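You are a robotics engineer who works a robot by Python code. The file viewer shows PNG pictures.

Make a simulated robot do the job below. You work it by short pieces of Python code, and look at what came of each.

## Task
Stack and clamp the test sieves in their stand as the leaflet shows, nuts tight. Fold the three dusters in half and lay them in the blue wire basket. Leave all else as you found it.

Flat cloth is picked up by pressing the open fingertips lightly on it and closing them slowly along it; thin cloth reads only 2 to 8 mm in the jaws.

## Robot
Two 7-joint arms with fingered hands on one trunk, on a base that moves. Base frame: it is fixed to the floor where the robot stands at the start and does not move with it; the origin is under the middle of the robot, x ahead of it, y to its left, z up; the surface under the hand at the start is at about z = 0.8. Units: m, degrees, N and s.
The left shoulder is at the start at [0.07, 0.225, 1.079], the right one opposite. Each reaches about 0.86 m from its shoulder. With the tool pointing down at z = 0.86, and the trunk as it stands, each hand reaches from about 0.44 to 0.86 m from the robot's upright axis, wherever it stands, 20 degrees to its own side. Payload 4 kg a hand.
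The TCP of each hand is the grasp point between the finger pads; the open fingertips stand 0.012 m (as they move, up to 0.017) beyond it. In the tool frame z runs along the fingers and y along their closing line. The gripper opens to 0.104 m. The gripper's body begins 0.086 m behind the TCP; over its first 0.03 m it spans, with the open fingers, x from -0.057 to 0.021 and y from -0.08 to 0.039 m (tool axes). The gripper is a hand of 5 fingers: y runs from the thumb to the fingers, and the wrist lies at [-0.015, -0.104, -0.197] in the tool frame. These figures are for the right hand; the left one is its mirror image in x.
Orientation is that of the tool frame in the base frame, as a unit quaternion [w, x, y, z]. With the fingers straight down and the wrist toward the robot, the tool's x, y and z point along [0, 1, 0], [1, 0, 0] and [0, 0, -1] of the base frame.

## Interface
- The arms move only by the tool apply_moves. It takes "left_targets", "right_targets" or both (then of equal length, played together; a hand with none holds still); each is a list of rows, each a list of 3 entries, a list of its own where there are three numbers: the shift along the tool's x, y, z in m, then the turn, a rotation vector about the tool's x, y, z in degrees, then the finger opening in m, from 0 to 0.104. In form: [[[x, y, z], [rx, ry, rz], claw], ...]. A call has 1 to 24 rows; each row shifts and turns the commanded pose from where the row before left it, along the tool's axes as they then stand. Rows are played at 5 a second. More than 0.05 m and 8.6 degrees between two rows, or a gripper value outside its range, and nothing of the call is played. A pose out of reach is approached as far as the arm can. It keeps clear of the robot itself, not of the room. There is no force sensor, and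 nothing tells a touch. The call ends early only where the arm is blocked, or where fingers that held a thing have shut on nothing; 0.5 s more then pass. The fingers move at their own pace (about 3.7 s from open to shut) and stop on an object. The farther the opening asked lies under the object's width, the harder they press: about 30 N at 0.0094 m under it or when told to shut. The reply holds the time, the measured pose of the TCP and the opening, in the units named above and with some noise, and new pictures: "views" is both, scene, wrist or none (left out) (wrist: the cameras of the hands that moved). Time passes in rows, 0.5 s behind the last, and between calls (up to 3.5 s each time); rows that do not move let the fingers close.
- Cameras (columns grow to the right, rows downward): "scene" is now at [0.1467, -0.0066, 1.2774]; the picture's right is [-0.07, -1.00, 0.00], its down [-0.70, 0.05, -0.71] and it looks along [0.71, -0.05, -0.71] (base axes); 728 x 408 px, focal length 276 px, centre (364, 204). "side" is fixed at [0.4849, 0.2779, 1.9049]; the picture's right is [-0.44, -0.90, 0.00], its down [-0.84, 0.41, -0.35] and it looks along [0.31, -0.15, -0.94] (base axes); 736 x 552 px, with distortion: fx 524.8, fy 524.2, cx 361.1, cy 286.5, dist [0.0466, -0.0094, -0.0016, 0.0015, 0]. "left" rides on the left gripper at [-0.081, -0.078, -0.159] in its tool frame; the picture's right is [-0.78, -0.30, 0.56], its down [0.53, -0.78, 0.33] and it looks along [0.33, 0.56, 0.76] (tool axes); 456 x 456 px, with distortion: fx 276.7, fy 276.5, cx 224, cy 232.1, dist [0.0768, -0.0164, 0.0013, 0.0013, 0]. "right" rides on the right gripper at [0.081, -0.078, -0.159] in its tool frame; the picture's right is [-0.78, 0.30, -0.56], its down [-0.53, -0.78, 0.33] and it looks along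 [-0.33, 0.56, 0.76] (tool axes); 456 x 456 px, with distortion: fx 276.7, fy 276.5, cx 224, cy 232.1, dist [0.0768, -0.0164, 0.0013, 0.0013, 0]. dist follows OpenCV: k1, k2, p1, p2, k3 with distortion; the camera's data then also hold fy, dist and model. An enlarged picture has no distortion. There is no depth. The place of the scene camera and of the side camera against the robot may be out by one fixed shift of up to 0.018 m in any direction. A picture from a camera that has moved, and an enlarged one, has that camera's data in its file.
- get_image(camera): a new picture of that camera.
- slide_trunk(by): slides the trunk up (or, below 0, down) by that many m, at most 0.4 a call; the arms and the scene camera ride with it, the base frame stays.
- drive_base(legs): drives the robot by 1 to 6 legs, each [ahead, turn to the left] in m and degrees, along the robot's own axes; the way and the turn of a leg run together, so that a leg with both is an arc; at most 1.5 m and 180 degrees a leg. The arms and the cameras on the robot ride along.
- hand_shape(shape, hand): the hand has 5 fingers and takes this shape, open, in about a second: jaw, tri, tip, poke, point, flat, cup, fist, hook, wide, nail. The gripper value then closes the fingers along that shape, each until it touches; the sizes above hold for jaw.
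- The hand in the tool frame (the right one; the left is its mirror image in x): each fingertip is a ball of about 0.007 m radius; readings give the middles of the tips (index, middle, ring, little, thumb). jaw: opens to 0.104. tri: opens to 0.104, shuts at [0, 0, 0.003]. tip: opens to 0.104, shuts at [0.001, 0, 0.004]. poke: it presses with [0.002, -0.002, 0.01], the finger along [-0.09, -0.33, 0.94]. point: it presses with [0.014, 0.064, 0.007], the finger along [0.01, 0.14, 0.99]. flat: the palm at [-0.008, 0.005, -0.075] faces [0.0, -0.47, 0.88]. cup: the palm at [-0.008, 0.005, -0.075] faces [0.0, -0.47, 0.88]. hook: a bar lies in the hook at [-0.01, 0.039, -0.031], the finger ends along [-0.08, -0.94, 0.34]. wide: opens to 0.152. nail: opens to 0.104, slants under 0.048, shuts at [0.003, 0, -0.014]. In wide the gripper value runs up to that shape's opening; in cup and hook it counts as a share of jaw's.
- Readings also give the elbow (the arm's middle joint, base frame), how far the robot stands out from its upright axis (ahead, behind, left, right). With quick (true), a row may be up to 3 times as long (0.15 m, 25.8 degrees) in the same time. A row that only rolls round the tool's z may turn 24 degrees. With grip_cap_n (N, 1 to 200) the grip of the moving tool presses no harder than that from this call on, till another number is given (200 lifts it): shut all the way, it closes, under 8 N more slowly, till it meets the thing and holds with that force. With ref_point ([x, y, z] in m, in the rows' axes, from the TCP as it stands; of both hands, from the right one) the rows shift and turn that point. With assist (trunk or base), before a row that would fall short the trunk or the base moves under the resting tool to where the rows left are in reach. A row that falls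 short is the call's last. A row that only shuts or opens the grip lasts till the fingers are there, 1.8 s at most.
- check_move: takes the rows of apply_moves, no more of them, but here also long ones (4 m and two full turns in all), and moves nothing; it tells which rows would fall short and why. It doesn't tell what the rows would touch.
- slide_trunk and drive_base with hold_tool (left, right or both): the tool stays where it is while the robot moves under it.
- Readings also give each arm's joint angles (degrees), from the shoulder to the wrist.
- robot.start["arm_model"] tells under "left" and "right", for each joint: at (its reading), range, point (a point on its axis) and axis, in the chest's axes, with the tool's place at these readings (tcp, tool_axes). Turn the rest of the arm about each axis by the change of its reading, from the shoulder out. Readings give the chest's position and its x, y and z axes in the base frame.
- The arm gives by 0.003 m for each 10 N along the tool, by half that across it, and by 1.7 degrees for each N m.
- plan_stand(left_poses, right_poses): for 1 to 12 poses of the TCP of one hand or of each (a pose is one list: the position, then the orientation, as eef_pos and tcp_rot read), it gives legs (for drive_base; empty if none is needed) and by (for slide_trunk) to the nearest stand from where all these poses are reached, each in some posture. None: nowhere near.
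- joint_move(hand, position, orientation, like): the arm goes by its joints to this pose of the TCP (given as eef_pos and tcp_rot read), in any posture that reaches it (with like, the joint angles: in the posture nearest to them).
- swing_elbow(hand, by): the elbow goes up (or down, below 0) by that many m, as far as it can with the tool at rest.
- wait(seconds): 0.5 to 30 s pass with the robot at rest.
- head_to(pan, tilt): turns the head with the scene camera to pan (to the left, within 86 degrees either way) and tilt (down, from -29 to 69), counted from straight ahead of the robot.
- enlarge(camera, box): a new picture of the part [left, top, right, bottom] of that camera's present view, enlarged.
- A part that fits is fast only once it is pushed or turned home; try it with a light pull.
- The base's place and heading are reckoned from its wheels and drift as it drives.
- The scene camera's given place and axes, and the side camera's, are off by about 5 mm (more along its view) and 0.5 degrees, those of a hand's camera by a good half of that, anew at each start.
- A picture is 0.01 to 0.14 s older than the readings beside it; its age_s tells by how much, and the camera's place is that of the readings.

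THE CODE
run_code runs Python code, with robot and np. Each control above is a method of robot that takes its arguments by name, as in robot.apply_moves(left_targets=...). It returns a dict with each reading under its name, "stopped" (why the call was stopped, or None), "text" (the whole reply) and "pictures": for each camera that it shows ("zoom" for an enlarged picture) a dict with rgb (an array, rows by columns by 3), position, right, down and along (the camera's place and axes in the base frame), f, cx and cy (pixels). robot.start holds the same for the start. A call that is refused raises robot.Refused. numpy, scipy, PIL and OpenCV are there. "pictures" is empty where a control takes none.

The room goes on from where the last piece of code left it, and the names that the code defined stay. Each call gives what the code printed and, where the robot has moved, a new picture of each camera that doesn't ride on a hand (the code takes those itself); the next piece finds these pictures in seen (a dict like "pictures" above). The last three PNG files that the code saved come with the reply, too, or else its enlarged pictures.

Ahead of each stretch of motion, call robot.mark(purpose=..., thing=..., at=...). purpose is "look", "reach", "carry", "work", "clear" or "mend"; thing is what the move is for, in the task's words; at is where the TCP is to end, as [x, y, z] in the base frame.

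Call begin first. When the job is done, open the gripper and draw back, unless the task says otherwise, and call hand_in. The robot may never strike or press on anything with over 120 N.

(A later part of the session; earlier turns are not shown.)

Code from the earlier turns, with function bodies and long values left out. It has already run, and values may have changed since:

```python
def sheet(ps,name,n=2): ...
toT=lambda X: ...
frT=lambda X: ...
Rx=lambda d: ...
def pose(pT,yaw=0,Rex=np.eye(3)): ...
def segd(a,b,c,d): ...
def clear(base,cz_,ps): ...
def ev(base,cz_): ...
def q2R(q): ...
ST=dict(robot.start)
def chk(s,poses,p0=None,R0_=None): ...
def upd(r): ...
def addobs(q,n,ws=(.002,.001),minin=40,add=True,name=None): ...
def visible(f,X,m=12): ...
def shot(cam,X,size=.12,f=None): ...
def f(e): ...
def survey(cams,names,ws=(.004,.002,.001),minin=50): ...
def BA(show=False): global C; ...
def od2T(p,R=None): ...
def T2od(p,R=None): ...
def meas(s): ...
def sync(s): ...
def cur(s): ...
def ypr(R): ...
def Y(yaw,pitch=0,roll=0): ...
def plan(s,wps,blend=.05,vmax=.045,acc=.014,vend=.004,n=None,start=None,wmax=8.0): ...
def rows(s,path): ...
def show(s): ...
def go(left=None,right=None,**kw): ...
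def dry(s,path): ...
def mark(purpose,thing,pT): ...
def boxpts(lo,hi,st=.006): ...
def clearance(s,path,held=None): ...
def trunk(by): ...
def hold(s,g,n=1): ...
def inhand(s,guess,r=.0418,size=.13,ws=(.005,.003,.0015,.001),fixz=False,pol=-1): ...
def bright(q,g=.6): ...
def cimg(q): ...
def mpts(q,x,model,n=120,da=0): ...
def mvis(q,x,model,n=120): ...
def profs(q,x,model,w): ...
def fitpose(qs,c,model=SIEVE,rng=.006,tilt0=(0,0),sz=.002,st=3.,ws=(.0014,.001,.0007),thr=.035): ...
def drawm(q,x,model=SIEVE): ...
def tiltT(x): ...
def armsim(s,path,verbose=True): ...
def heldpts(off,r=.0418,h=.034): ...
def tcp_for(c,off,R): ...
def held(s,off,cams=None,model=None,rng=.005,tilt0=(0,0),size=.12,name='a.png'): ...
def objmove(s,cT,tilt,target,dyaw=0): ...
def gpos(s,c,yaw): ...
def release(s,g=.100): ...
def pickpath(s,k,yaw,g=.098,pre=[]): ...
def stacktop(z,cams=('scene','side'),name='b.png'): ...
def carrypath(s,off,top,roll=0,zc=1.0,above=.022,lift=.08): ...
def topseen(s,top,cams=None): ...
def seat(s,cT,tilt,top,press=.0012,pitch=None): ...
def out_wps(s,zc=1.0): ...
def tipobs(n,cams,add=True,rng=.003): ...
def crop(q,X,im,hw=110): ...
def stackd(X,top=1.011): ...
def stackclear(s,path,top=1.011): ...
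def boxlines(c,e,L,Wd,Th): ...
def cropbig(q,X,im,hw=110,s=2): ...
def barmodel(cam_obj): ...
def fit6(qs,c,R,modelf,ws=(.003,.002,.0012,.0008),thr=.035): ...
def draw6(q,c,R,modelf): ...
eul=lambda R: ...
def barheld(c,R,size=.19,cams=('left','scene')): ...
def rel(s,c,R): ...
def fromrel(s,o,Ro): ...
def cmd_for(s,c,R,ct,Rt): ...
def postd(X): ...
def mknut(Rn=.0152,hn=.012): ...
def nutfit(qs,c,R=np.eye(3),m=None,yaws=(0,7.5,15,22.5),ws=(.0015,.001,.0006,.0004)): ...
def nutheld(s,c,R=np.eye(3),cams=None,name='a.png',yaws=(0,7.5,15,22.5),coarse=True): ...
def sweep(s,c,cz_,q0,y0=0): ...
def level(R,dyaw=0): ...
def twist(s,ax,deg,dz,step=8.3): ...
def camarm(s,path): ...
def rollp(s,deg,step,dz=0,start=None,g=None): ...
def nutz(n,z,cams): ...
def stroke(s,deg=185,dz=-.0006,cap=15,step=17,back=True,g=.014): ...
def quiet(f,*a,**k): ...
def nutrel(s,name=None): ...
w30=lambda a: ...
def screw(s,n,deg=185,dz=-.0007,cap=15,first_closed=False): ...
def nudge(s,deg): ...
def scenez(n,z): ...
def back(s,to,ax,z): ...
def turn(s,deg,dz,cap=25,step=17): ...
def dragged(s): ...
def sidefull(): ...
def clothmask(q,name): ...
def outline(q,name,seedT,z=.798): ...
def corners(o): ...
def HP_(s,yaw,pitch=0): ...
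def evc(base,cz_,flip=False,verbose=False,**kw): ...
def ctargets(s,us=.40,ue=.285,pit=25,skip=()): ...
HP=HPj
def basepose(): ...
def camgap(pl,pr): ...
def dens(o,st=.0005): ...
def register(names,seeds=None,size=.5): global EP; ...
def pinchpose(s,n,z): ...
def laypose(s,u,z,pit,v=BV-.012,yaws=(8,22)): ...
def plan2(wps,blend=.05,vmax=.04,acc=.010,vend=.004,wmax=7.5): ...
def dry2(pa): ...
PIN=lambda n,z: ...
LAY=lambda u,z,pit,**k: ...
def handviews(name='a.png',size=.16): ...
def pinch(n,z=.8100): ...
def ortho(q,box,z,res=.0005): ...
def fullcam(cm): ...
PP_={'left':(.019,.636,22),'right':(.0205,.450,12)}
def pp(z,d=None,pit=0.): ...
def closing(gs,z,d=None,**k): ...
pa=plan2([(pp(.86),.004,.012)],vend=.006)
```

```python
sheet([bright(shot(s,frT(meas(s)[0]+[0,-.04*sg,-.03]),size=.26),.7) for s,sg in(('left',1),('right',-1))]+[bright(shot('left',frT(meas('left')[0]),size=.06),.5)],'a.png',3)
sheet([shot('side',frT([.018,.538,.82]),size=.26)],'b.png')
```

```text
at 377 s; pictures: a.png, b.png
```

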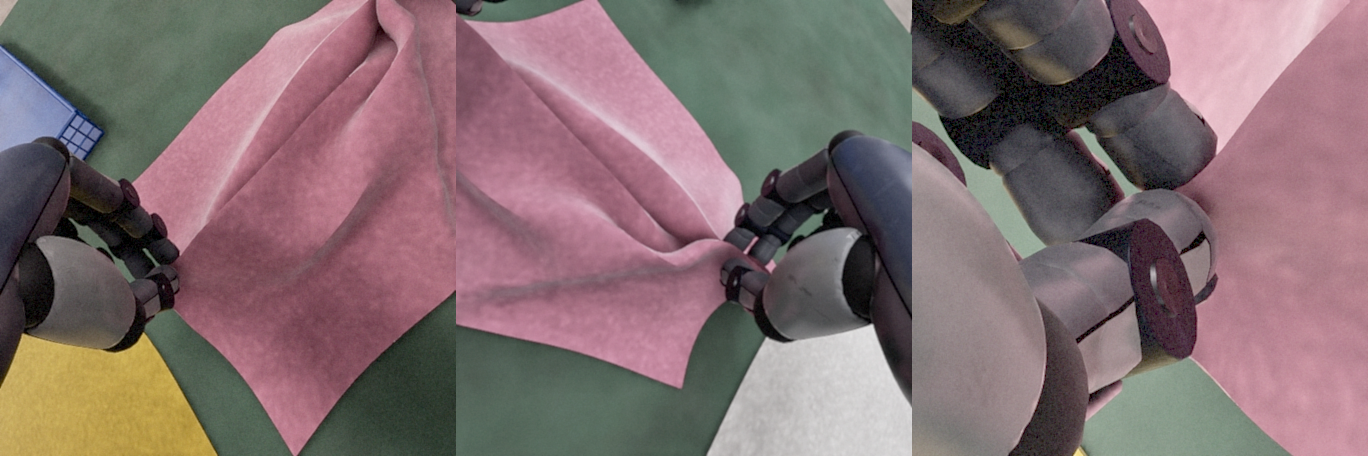

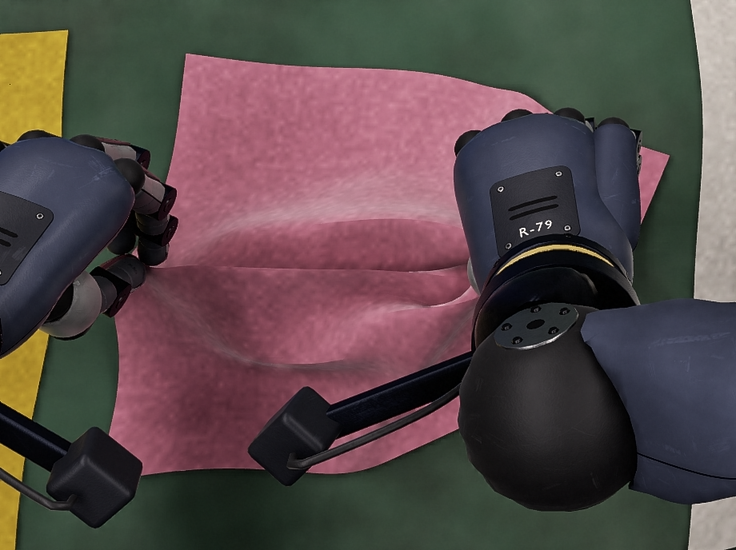

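```python
import inspect
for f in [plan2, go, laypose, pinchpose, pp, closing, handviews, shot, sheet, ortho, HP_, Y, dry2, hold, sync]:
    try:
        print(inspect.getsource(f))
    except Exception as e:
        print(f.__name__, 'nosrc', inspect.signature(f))
show('left'); show('right')
handviews('hv',700)
```

```text
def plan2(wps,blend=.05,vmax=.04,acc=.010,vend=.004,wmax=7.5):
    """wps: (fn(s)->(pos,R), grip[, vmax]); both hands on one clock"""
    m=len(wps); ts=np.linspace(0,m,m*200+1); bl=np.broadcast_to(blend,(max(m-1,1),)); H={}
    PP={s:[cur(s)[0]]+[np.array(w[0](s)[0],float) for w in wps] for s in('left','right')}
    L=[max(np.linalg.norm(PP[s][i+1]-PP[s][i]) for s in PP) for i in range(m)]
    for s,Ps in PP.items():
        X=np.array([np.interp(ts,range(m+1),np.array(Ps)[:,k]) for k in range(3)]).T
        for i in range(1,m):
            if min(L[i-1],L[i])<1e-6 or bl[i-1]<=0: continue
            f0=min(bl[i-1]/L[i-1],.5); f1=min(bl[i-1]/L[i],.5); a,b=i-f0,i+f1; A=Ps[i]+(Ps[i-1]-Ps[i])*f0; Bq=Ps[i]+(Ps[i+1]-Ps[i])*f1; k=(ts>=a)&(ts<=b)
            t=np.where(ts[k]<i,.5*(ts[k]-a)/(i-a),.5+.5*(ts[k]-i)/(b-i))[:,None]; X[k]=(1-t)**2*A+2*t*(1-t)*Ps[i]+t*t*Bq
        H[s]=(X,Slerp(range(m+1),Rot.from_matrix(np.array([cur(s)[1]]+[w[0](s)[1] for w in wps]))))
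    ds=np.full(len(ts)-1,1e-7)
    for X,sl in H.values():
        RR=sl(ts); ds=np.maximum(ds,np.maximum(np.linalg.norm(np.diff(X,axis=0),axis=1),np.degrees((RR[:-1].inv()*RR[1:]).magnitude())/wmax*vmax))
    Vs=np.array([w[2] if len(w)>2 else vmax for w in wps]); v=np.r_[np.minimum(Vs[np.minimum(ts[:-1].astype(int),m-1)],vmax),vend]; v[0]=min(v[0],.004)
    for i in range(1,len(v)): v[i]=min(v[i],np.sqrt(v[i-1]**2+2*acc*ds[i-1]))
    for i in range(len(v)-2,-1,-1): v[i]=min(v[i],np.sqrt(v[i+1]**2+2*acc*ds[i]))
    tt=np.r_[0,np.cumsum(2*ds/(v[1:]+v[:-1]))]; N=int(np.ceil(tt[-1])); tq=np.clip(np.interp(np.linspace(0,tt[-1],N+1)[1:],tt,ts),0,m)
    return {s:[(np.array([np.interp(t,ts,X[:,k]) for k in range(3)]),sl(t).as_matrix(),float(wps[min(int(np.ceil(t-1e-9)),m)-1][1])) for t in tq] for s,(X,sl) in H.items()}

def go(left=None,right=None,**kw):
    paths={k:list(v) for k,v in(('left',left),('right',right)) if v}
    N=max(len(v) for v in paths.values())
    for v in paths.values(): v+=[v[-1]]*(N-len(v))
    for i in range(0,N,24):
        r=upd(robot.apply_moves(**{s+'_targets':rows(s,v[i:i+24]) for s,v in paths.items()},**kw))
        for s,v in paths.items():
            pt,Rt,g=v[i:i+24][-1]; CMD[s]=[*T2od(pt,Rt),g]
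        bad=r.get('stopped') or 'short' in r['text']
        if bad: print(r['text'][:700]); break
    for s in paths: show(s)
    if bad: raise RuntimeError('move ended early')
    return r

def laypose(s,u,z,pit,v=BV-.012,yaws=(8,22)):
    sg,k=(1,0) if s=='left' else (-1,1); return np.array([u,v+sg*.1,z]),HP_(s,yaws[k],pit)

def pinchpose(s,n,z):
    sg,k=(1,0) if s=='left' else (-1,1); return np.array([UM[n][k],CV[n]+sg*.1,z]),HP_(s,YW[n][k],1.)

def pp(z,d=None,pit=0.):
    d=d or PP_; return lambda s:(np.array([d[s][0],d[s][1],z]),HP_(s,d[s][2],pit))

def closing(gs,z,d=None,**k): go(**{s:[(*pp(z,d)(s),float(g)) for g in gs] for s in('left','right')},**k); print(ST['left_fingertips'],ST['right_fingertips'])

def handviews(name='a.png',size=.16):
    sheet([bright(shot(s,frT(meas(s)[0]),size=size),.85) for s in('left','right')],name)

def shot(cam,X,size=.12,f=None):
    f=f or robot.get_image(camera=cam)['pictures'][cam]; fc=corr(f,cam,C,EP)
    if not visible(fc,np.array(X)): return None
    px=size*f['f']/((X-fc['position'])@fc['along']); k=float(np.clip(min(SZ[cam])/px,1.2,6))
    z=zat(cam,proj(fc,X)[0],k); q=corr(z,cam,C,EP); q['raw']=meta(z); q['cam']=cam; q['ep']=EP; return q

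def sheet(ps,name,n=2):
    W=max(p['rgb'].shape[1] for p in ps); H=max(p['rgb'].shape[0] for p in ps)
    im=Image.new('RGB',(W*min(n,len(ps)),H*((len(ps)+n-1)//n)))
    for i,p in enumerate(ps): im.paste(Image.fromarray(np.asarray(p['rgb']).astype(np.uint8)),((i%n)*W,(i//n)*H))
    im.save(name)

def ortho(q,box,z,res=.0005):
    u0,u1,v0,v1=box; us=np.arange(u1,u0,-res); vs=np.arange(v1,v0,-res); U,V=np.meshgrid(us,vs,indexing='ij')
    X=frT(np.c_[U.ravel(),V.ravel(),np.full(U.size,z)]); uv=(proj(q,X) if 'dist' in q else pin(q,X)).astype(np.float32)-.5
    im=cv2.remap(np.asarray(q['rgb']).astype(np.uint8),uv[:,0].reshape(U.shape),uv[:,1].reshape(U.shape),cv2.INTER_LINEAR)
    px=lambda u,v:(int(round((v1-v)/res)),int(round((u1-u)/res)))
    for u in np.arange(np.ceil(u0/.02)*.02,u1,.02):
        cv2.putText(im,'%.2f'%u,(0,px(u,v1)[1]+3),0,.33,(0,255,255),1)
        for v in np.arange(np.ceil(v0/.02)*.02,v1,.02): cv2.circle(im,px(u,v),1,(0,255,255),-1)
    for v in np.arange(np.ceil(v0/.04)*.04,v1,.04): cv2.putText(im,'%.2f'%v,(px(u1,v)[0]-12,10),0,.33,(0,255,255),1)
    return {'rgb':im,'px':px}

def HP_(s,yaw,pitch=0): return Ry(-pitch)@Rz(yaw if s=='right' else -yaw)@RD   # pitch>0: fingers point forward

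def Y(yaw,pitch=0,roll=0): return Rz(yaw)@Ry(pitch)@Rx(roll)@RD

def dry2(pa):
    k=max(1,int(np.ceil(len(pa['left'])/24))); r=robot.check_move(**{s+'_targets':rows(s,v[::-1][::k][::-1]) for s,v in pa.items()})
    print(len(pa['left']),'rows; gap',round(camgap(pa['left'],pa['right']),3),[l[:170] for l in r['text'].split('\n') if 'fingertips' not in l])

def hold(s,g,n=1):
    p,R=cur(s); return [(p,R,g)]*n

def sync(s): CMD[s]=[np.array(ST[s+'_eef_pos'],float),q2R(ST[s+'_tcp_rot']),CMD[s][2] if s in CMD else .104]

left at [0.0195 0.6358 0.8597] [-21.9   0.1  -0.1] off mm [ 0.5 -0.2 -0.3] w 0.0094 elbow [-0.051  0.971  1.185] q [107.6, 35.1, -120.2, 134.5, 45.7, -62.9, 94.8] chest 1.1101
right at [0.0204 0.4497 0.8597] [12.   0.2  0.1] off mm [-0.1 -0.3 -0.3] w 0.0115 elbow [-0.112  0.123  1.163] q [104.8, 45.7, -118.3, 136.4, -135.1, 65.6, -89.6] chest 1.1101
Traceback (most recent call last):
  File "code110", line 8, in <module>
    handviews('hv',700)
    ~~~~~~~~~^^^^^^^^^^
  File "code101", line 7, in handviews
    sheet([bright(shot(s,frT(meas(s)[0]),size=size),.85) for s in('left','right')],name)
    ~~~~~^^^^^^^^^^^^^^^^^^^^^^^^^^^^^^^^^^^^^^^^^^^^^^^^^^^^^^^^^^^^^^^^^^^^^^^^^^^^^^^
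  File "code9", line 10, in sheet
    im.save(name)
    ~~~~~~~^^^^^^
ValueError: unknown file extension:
at 377 s; pictures: 1065_zoom.png, 1067_zoom.png
```

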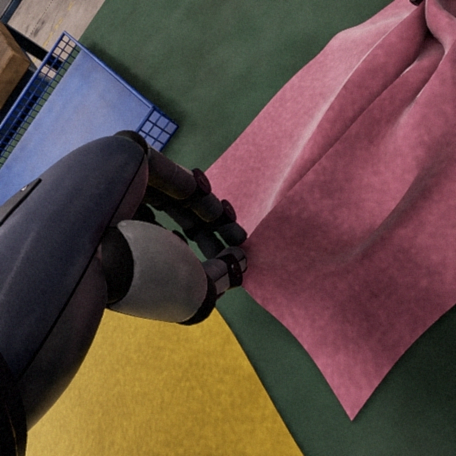

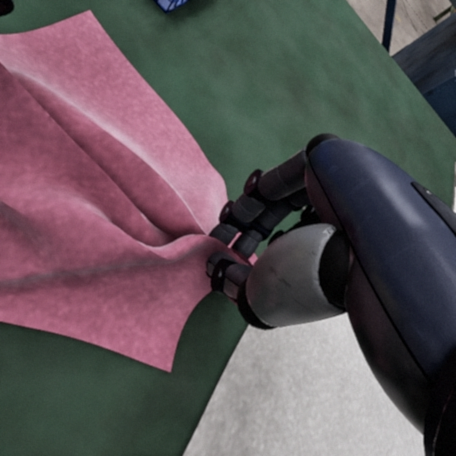

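```python
X=frT(np.array([.02,.54,.83]))
a=shot('scene',X,size=.36); b=shot('side',X,size=.40)
sheet([bright(a,.85),bright(b,.85)],'a.png',2)
handviews('b.png',.12)
```

```text
at 377 s; pictures: a.png, b.png
```

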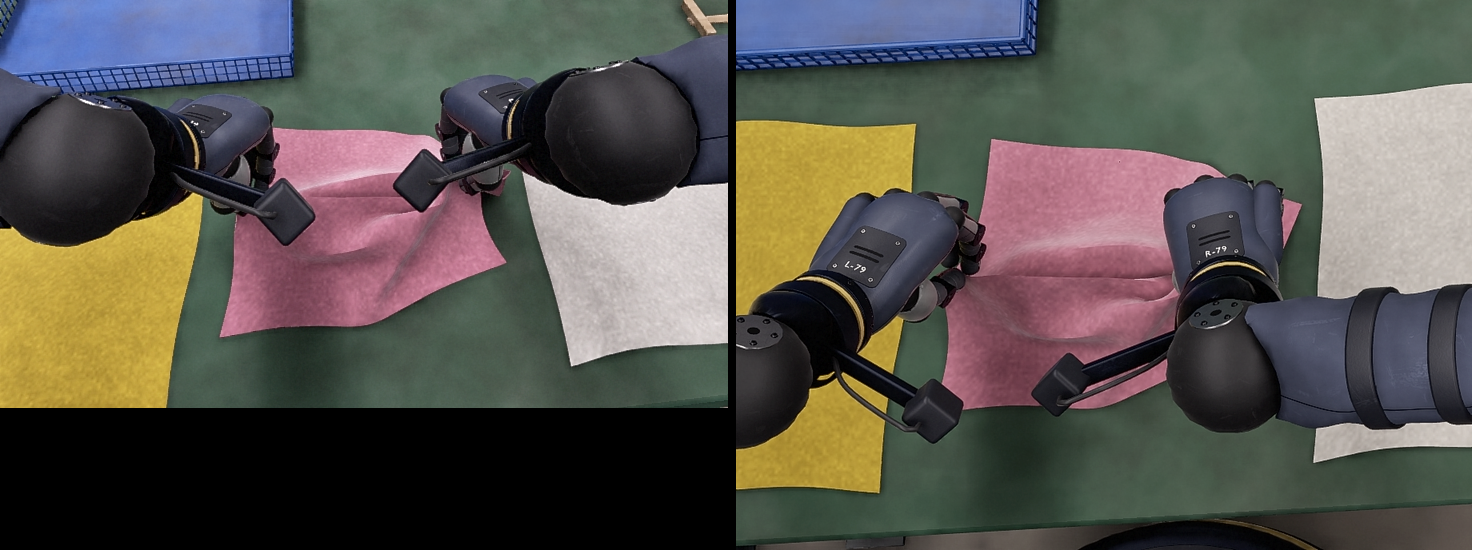

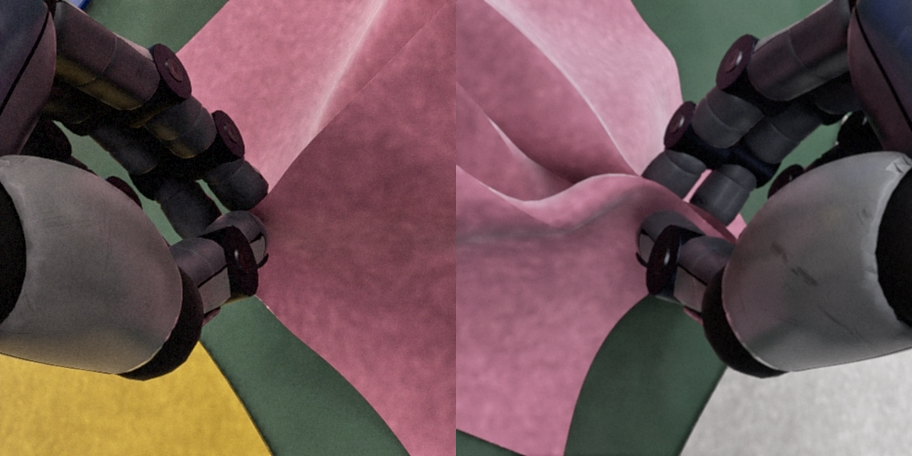

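```python
print(PP_)
d1={'left':(.04,.645,18),'right':(.04,.457,14)}
pa=plan2([(pp(.975,d1,5.),.004,.03)])
dry2(pa)
mark('carry','pink duster',[.04,.645,.975])
go(**pa)
X=frT(np.array([.04,.55,.91]))
a=shot('scene',X,size=.36); b=shot('side',X,size=.40)
sheet([bright(a,.85),bright(b,.85)],'a.png',2)
sheet([bright(robot.get_image(camera=s)['pictures'][s],.85) for s in('left','right')],'b.png')
```

```text
{'left': (0.019, 0.636, 22), 'right': (0.0205, 0.45, 12)}
7 rows; gap 0.016 ['every row is in reach']
left at [0.0405 0.645  0.9746] [-18.3  -4.4   1.3] off mm [ 0.5  0.  -0.4] w 0.0094 elbow [-0.091  0.99   1.25 ] q [123.2, 39.0, -112.4, 134.5, 64.6, -65.8, 87.1] chest 1.1097
right at [0.0409 0.4567 0.9743] [13.9 -4.6 -1. ] off mm [ 0.9 -0.3 -0.7] w 0.0115 elbow [-0.138  0.118  1.219] q [119.0, 47.2, -109.2, 135.3, -116.4, 67.1, -100.0] chest 1.1097
at 380 s; pictures: scene, side, a.png, b.png
```

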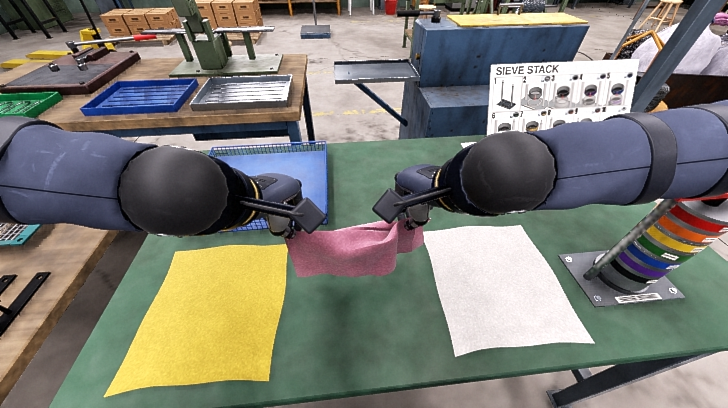

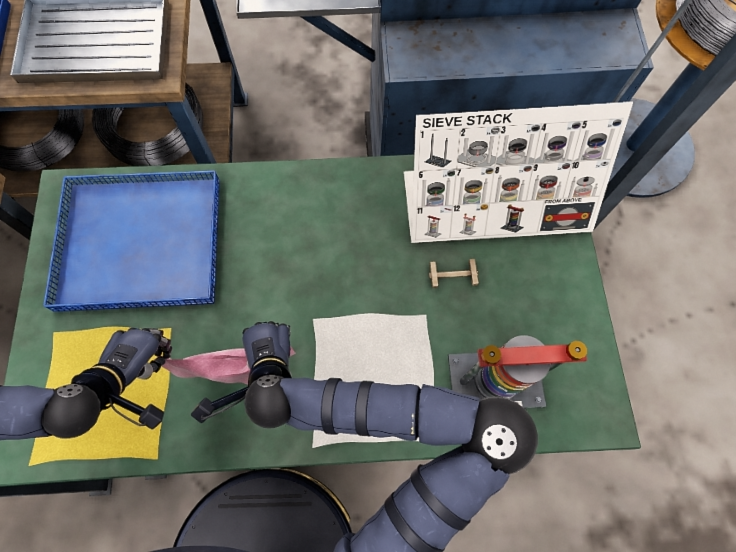

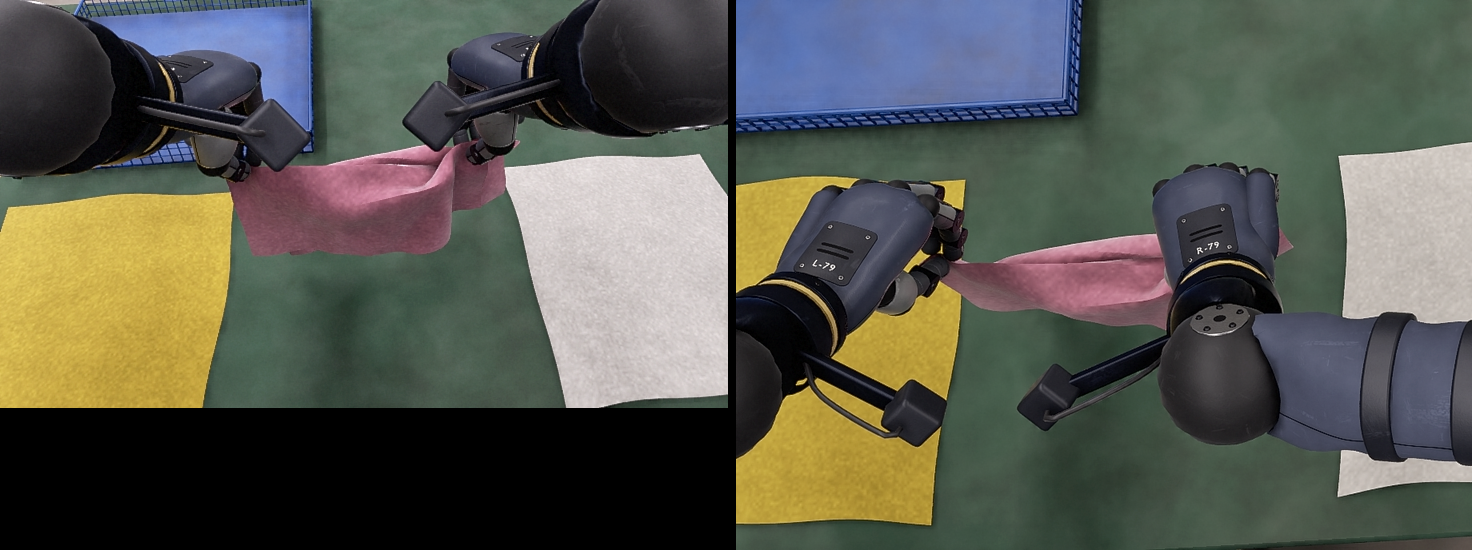

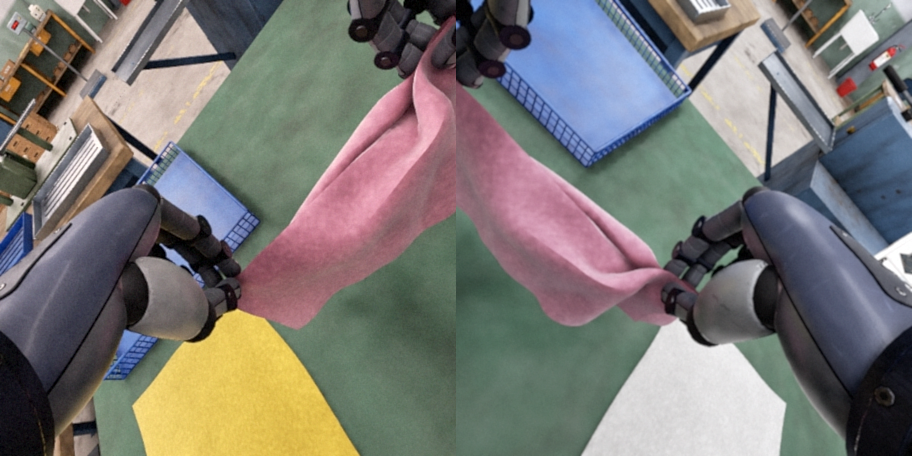

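```python
X=frT(np.array([.04,.54,.92]))
qa=shot('scene',X,size=.17); qb=shot('side',X,size=.25); ql=shot('left',frT(np.array([.04,.52,.92])),size=.24); qr=shot('right',frT(np.array([.04,.54,.92])),size=.22)
sheet([bright(qa,.85),bright(qb,.85)],'a.png',2); sheet([bright(ql,.85),bright(qr,.85)],'b.png',2)
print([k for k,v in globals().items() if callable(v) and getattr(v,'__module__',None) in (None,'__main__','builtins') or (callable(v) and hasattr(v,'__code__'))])
```

```text
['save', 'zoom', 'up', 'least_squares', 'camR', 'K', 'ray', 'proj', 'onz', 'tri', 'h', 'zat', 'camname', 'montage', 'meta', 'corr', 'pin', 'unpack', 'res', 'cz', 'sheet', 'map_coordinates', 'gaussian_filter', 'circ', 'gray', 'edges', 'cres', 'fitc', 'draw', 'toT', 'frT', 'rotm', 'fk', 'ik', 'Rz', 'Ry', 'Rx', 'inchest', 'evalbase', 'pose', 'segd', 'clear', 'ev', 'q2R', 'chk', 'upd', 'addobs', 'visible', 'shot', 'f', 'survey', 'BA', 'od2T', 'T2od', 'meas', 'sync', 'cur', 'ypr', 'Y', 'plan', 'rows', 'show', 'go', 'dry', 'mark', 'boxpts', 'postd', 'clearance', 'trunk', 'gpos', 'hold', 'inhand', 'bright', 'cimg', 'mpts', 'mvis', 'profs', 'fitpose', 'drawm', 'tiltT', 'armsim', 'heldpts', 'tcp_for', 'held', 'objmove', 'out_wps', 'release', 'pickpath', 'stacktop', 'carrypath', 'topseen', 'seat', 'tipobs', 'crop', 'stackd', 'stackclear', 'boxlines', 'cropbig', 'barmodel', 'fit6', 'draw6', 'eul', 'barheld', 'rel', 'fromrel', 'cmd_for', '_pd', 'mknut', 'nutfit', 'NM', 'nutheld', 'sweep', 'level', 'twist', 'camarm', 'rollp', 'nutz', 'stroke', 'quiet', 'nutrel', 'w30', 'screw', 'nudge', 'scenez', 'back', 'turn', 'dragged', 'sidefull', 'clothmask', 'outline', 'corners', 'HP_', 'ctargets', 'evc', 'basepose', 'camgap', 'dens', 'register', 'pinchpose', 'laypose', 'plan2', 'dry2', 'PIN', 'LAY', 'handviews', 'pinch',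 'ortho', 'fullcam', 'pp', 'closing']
at 380 s; pictures: a.png, b.png
```

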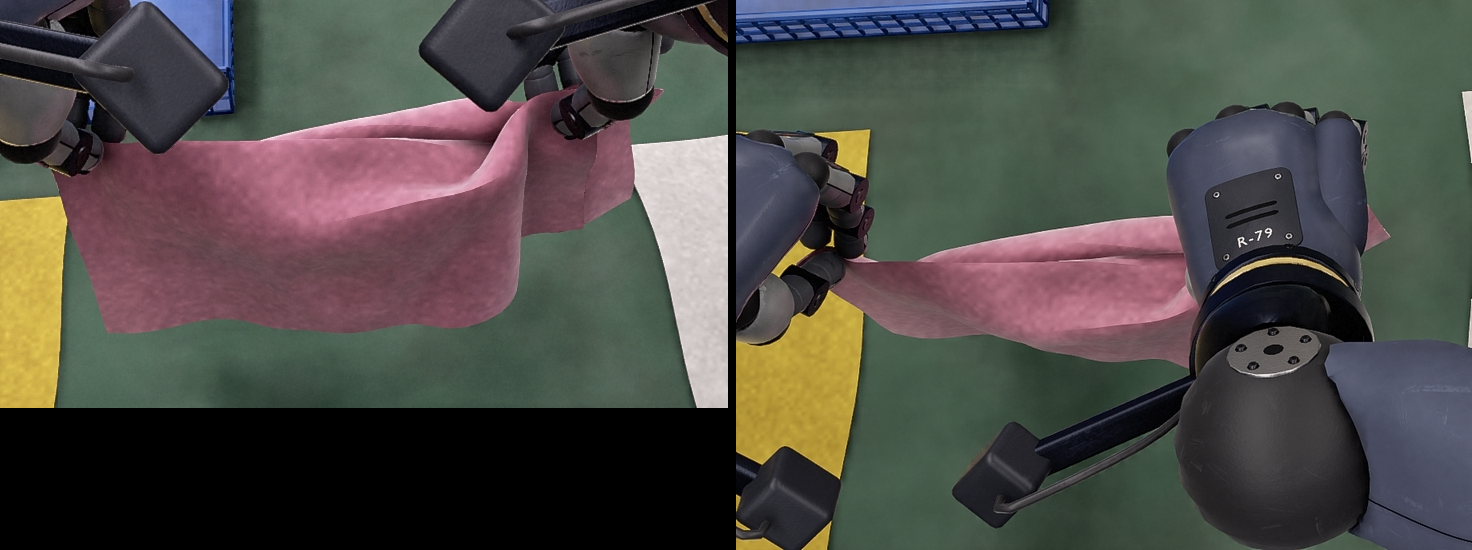

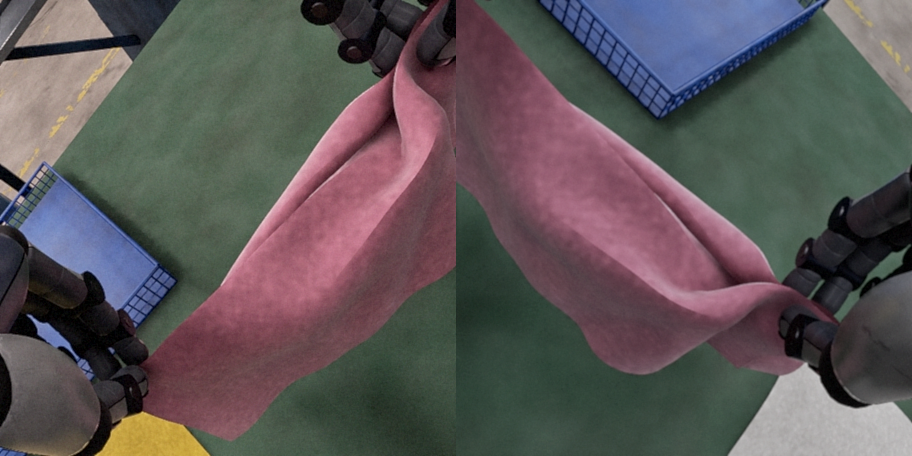

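```python
def LY(u,z,pit,v=.78,hs=.0925,yaws=(10,20)):
    return lambda s:(np.array([u,v+(hs if s=='left' else -hs),z]),HP_(s,yaws[0 if s=='left' else 1],pit))
def rimclear(s,path):
    mx=np.array([-1 if s=='left' else 1,1,1]); u0,u1,v0,v1=.203,.521,.604,.951; out=[]
    for p,R,g in path:
        P=(HP*mx)@R.T+p
        du=np.minimum(abs(P[:,0]-u0),abs(P[:,0]-u1)); dv=np.minimum(abs(P[:,1]-v0),abs(P[:,1]-v1))
        ou=np.maximum(np.maximum(u0-P[:,0],P[:,0]-u1),0); ov=np.maximum(np.maximum(v0-P[:,1],P[:,1]-v1),0)
        dh=np.minimum(np.hypot(du,ov),np.hypot(dv,ou)); out.append(np.hypot(dh,np.maximum(P[:,2]-.835,0)).min())
    return round(min(out),3),int(np.argmin(out))
print(HP.shape,HP.min(0),HP.max(0))
for v,ut,ue,pe in[(.78,.42,.27,20),(.775,.42,.27,15),(.77,.42,.27,15),(.78,.41,.26,12)]:
    pa=plan2([(LY(ut-.01,.99,30,v),.004),(LY(ut,.935,30,v),.004,.02),(LY(ut-.07,.87,26,v),.004,.015),(LY(ue,.82,pe,v),.004,.015)],blend=[.04,.02,.04])
    print(v,ut,ue,pe,[rimclear(s,pa[s]) for s in pa]); dry2(pa)
```

```text
(2396, 3) [-0.058 -0.078 -0.129] [0.024 0.074 0.012]
0.78 0.42 0.27 20 [(np.float64(0.0), 27), (np.float64(0.0), 28)]
29 rows; gap 0.01 ['right hand would fall short: row 8 (row 8: joint 2 at its end (1 is at the shoulder); short by 0.012 m and 0.0 degrees; the last pose is in reach with the trunk moved by ']
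0.775 0.42 0.27 15 [(np.float64(0.0), 28), (np.float64(0.0), 28)]
29 rows; gap 0.01 ['right hand would fall short: row 8 (row 8: the arm is stretched; short by 0.009 m and 0.0 degrees; another posture of the arm reaches the last pose; with assist the robot']
0.77 0.42 0.27 15 [(np.float64(0.0), 28), (np.float64(0.0), 28)]
29 rows; gap 0.01 ["right hand would fall short: row 8 (row 8: the arm would meet the robot's body; short by 0.003 m and 0.0 degrees; another posture of the arm reaches the last pose; with a"]
0.78 0.41 0.26 12 [(np.float64(0.0), 28), (np.float64(0.0), 27)]
29 rows; gap 0.01 ['every row is in reach']
at 380 s; pictures: scene, side
```

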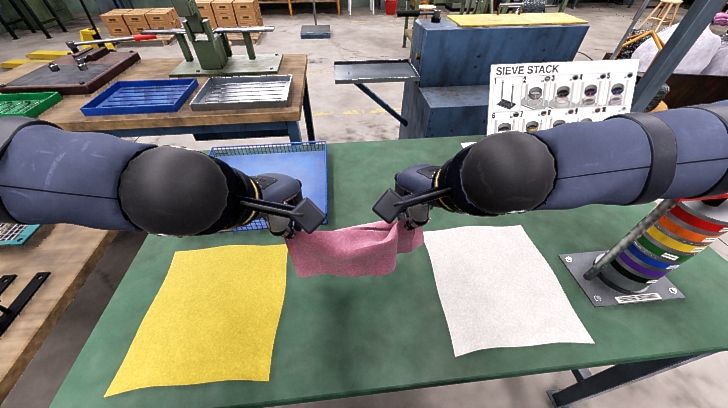

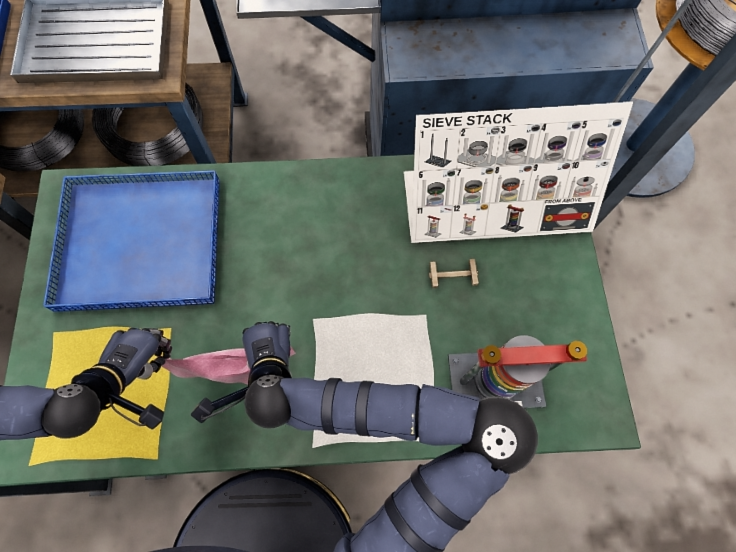

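```python
def tri2(obs):
    A=np.zeros((3,3)); b=np.zeros(3); L=[]
    for q,uv in obs:
        d=np.array(q['along'])+np.array(q['right'])*(uv[0]-q['cx'])/q['f']+np.array(q['down'])*(uv[1]-q['cy'])/q['f']; d/=np.linalg.norm(d); M=np.eye(3)-np.outer(d,d); A+=M; b+=M@q['position']; L.append((M,q['position']))
    X=np.linalg.solve(A,b); return toT(X).round(3),[round(float(np.linalg.norm(M@(X-p))),4) for M,p in L]
print('LB',tri2([(qa,(108,331)),(ql,(234,440))]), tri2([(qa,(108,331)),(ql,(234,440)),(qb,(164,337))]))
print('wave',tri2([(qa,(465,327)),(qr,(184,374))]))
print('RB near',tri2([(qa,(583,228)),(qr,(329,374))]),tri2([(qa,(583,228)),(qr,(345,366))]))
print('crease end',tri2([(qa,(662,90)),(qb,(654,237))]))
print('Lend',tri2([(qa,(55,172)),(ql,(145,411))]))
```

```text
LB (array([0.034, 0.656, 0.848]), [0.0011, 0.0011]) (array([0.032, 0.655, 0.851]), [0.0018, 0.0008, 0.0015])
wave (array([0.015, 0.488, 0.859]), [0.0092, 0.0092])
RB near (array([0.03 , 0.442, 0.923]), [0.0133, 0.0133]) (array([0.017, 0.449, 0.95 ]), [0.0174, 0.0174])
crease end (array([0.047, 0.411, 0.963]), [0.0077, 0.0077])
Lend (array([0.027, 0.653, 0.969]), [0.0037, 0.0037])
at 380 s; pictures: none, as the robot has not moved
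```

```python
def LY(u,z,pit,v=.778,hs=.0925,yaws=(14,22),dzr=0.):
    return lambda s:(np.array([u,v+(hs if s=='left' else -hs),z+(dzr if s=='right' else 0)]),HP_(s,yaws[0 if s=='left' else 1],pit))
pa=plan2([(LY(.27,.995,22,.765),.004,.04),(LY(.405,.975,30,dzr=-.005),.004,.03),(LY(.412,.933,30,dzr=-.012),.004,.012),(LY(.355,.895,25,dzr=-.012),.004,.013),(LY(.297,.85,16,dzr=-.008),.004,.013),(LY(.268,.823,11),.004,.01)],blend=[.08,.025,.015,.03,.03])
dry2(pa)
for s in pa: print(s,[tuple(p.round(3)) for p,R,g in pa[s][::3]])
```

```text
34 rows; gap 0.016 ['every row is in reach']
left [(np.float64(0.046), np.float64(0.651), np.float64(0.976)), (np.float64(0.107), np.float64(0.707), np.float64(0.981)), (np.float64(0.193), np.float64(0.786), np.float64(0.988)), (np.float64(0.28), np.float64(0.849), np.float64(0.991)), (np.float64(0.365), np.float64(0.867), np.float64(0.981)), (np.float64(0.407), np.float64(0.87), np.float64(0.961)), (np.float64(0.406), np.float64(0.87), np.float64(0.931)), (np.float64(0.375), np.float64(0.87), np.float64(0.909)), (np.float64(0.344), np.float64(0.87), np.float64(0.886)), (np.float64(0.314), np.float64(0.871), np.float64(0.863)), (np.float64(0.288), np.float64(0.87), np.float64(0.842)), (np.float64(0.268), np.float64(0.87), np.float64(0.823))]
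right [(np.float64(0.046), np.float64(0.463), np.float64(0.976)), (np.float64(0.107), np.float64(0.52), np.float64(0.981)), (np.float64(0.193), np.float64(0.6), np.float64(0.988)), (np.float64(0.28), np.float64(0.664), np.float64(0.99)), (np.float64(0.365), np.float64(0.682), np.float64(0.977)), (np.float64(0.407), np.float64(0.685), np.float64(0.953)), (np.float64(0.406), np.float64(0.686), np.float64(0.919)), (np.float64(0.375), np.float64(0.685), np.float64(0.897)), (np.float64(0.344), np.float64(0.686), np.float64(0.875)), (np.float64(0.314), np.float64(0.686), np.float64(0.854)), (np.float64(0.288), np.float64(0.686), np.float64(0.836)), (np.float64(0.268), np.float64(0.686), np.float64(0.823))]
at 380 s; pictures: scene, side
```

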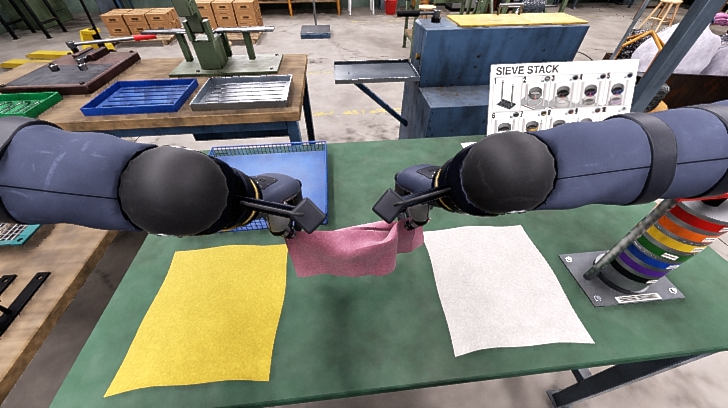

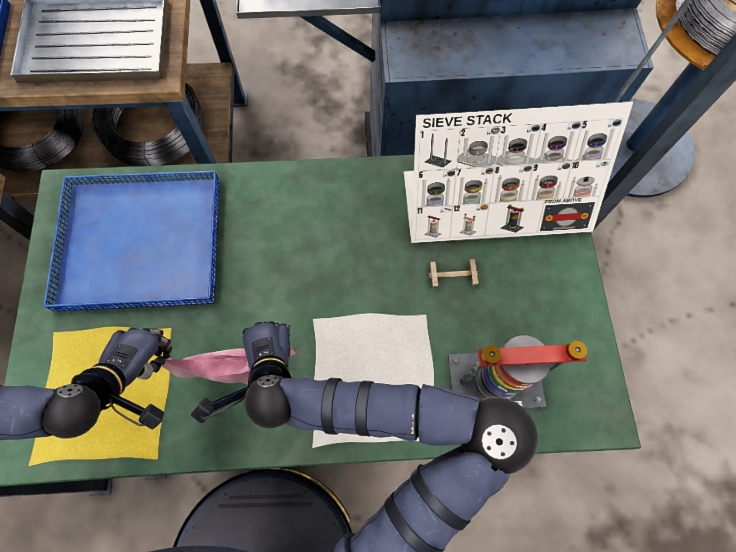

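```python
mark('carry','pink duster',[.268,.87,.823])
pa=plan2([(LY(.27,.995,22,.765),.004,.04),(LY(.405,.98,30,dzr=-.005),.004,.03),(LY(.412,.945,30,dzr=-.012),.004,.015)],blend=[.08,.025],acc=.008)
print(len(pa['left'])); go(**pa)
X=frT(np.array([.40,.77,.87]))
qa=shot('scene',X,size=.25); qb=shot('side',X,size=.36)
sheet([bright(qa,.85),bright(qb,.85)],'a.png',2)
sheet([bright(robot.get_image(camera=s)['pictures'][s],.85) for s in('left','right')],'b.png')
```

```text
19
t: 384.2
left_eef_pos: [1.243, 0.534, 0.9439]
left_tcp_rot: [0.198, 0.871, 0.418, 0.167]
left_gripper_width: 0.0094
left_shape: jaw
left_fingertips: [[-0.0062, 0.01, 0.0031], [0.0115, 0.0105, 0.0027], [0.0278, 0.0067, 0.0009], [0.0432, 0.0085, -0.0125], [-0.0003, -0.0042, 0.0007]]
left_joint angles: [99.4, 40.3, -117.9, 62.7, 55.2, -13.2, 47.6]
left_elbow: [0.866, 0.844, 1.144]
right_eef_pos: [1.1642, 0.3672, 0.9385]
right_tcp_rot: [0.24, 0.697, 0.669, 0.095]
right_gripper_width: 0.0115
right_shape: jaw
right_fingertips: [[0.0055, 0.0119, 0.0029], [-0.011, 0.0133, 0.0031], [-0.0272, 0.0095, -0.0002], [-0.0427, 0.0101, -0.0116], [0.0005, -0.0051, -0.0003]]
right_joint angles: [86.2, -21.2, -9
left at [0.4135 0.8695 0.9439] [-16.3 -29.    8.2] off mm [ 1.5 -1.  -1.1] w 0.0094 elbow [-0.058  0.995  1.144] q [99.4, 40.3, -117.9, 62.7, 55.2, -13.2, 47.6] chest 1.11
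right at [0.4111 0.685  0.9385] [ 25.2 -27.5 -12.3] off mm [-0.9 -0.5  5.5] w 0.0115 elbow [-0.037  0.482  1.088] q [86.2, -21.2, -96.2, 13.4, -125.7, 26.5, -147.8] chest 1.11
Traceback (most recent call last):
  File "code117", line 3, in <module>
    print(len(pa['left'])); go(**pa)
                            ~~^^^^^^
  File "code21", line 56, in go
    if bad: raise RuntimeError('move ended early')
            ^^^^^^^^^^^^^^^^^^^^^^^^^^^^^^^^^^^^^^
RuntimeError: move ended early
at 385 s; pictures: scene, side
```

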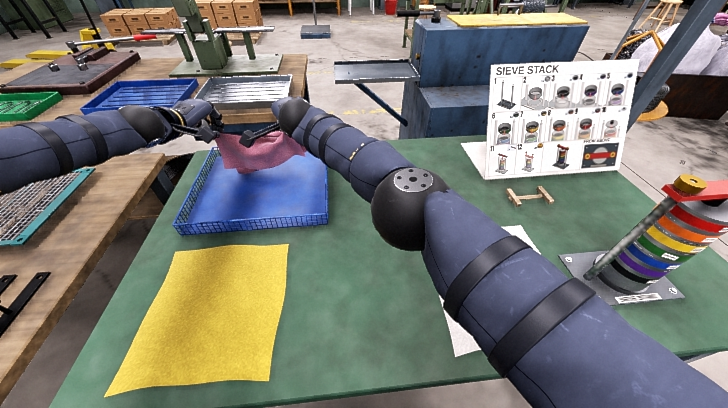

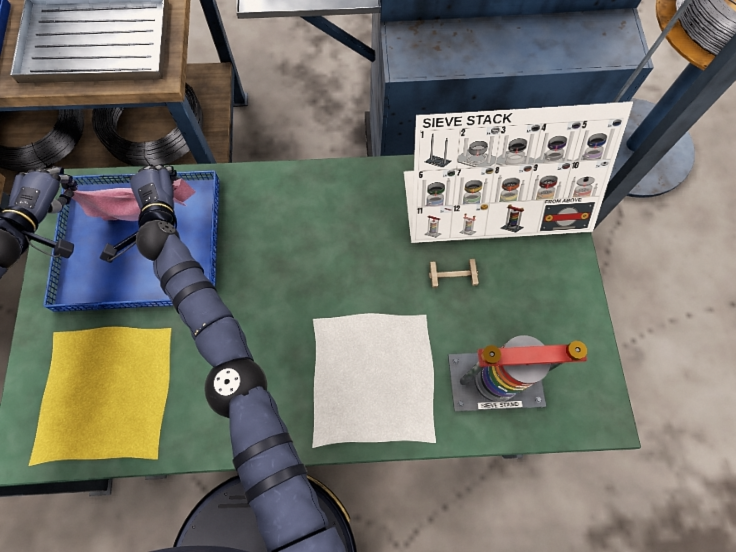

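```python
print(ST['text'][-900:])
X=frT(np.array([.40,.77,.87]))
qa=shot('scene',X,size=.25); qb=shot('side',X,size=.36)
sheet([bright(qa,.85),bright(qb,.85)],'a.png',2)
sheet([bright(robot.get_image(camera=s)['pictures'][s],.85) for s in('left','right')],'b.png')
```

```text
right_tcp_rot: [0.24, 0.697, 0.669, 0.095]
right_gripper_width: 0.0115
right_shape: jaw
right_fingertips: [[0.0055, 0.0119, 0.0029], [-0.011, 0.0133, 0.0031], [-0.0272, 0.0095, -0.0002], [-0.0427, 0.0101, -0.0116], [0.0005, -0.0051, -0.0003]]
right_joint angles: [86.2, -21.2, -96.2, 13.4, -125.7, 26.5, -147.8]
right_elbow: [0.672, 0.369, 1.088]
right hand out of reach, approached as far as the arm can: row 19 (row 19: the arm would meet the robot's body; short by 0.007 m and 0.0 degrees)
left joints allow a turn about the tool's z of: [0.0, -110.0]
right joints allow a turn about the tool's z of: [0.0, 0.0]
trunk travel left (down, up): [-0.605, 0.335]
robot x, y, heading: [0.3773, 0.6116, -26.5]
stands out: [0.85, 0.27, 0.5, 0.31]
chest position: [0.3803, 0.6122, 1.11]
chest axes: [[0.8946, -0.4469, -0.0003], [0.4469, 0.8946, 0.0001], [0.0002, -0.0002, 1.0]]
head pan, tilt: [-3.8, 44.9]
at 385 s; pictures: a.png, b.png
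```

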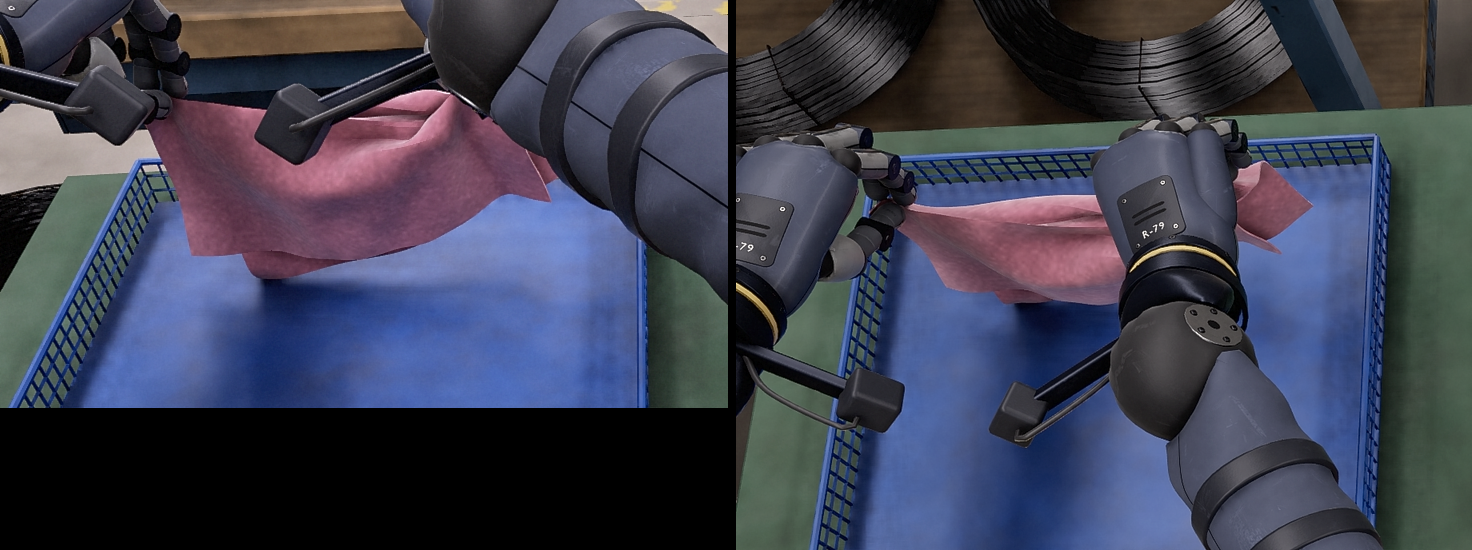

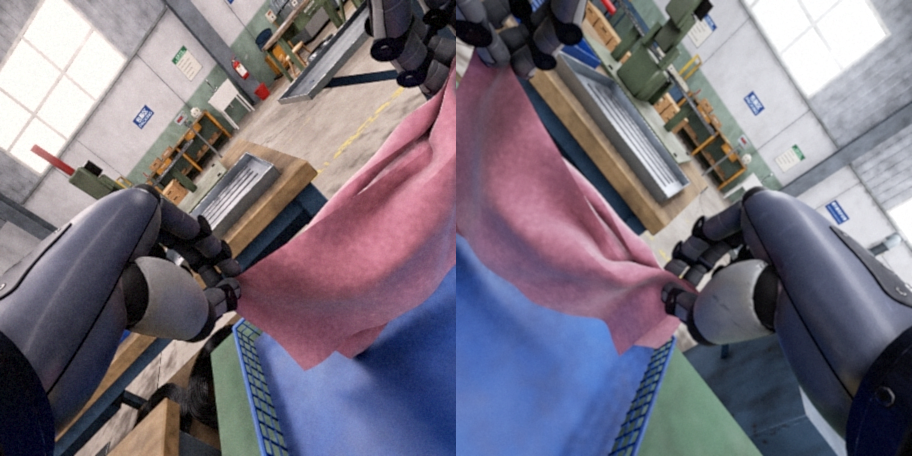

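```python
sync('right')
pa=plan2([(LY(.355,.905,25,dzr=-.012),.004,.013),(LY(.297,.855,16,dzr=-.008),.004,.013),(LY(.266,.823,11),.004,.01)],blend=[.03,.03],acc=.005)
r=robot.check_move(**{s+'_targets':rows(s,v) for s,v in pa.items()}); print(r['text'][:300])
if 'every row is in reach' in r['text']:
    go(**pa)
    X=frT(np.array([.33,.77,.81]))
    qa=shot('scene',X,size=.25); qb=shot('side',X,size=.36)
    sheet([bright(qa,.85),bright(qb,.85)],'a.png',2)
    sheet([bright(robot.get_image(camera=s)['pictures'][s],.85) for s in('left','right')],'b.png')
```

```text
every row is in reach
left fingertips at the last pose, as now bent (base frame): [[1.115, 0.584, 0.821], [1.125, 0.597, 0.822], [1.133, 0.613, 0.825], [1.142, 0.624, 0.838], [1.107, 0.597, 0.821]]
right fingertips at the last pose, as now bent (base frame): [[1.044, 0.434, 0.822], [1.045, 0.417, 0.
left at [0.2674 0.8696 0.8222] [-14.3 -10.4   2.8] off mm [ 1.4 -0.9 -0.8] w 0.0092 elbow [-0.108  1.053  1.128] q [97.6, 53.5, -121.6, 88.7, 53.4, -25.9, 51.9] chest 1.1109
right at [0.2657 0.6863 0.8233] [ 22.1 -10.2  -4.1] off mm [-0.3  0.8  0.3] w 0.0113 elbow [-0.017  0.37   1.055] q [80.7, -1.1, -96.8, 63.2, -137.8, 51.4, -121.1] chest 1.1109
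at 390 s; pictures: scene, side, a.png, b.png
```

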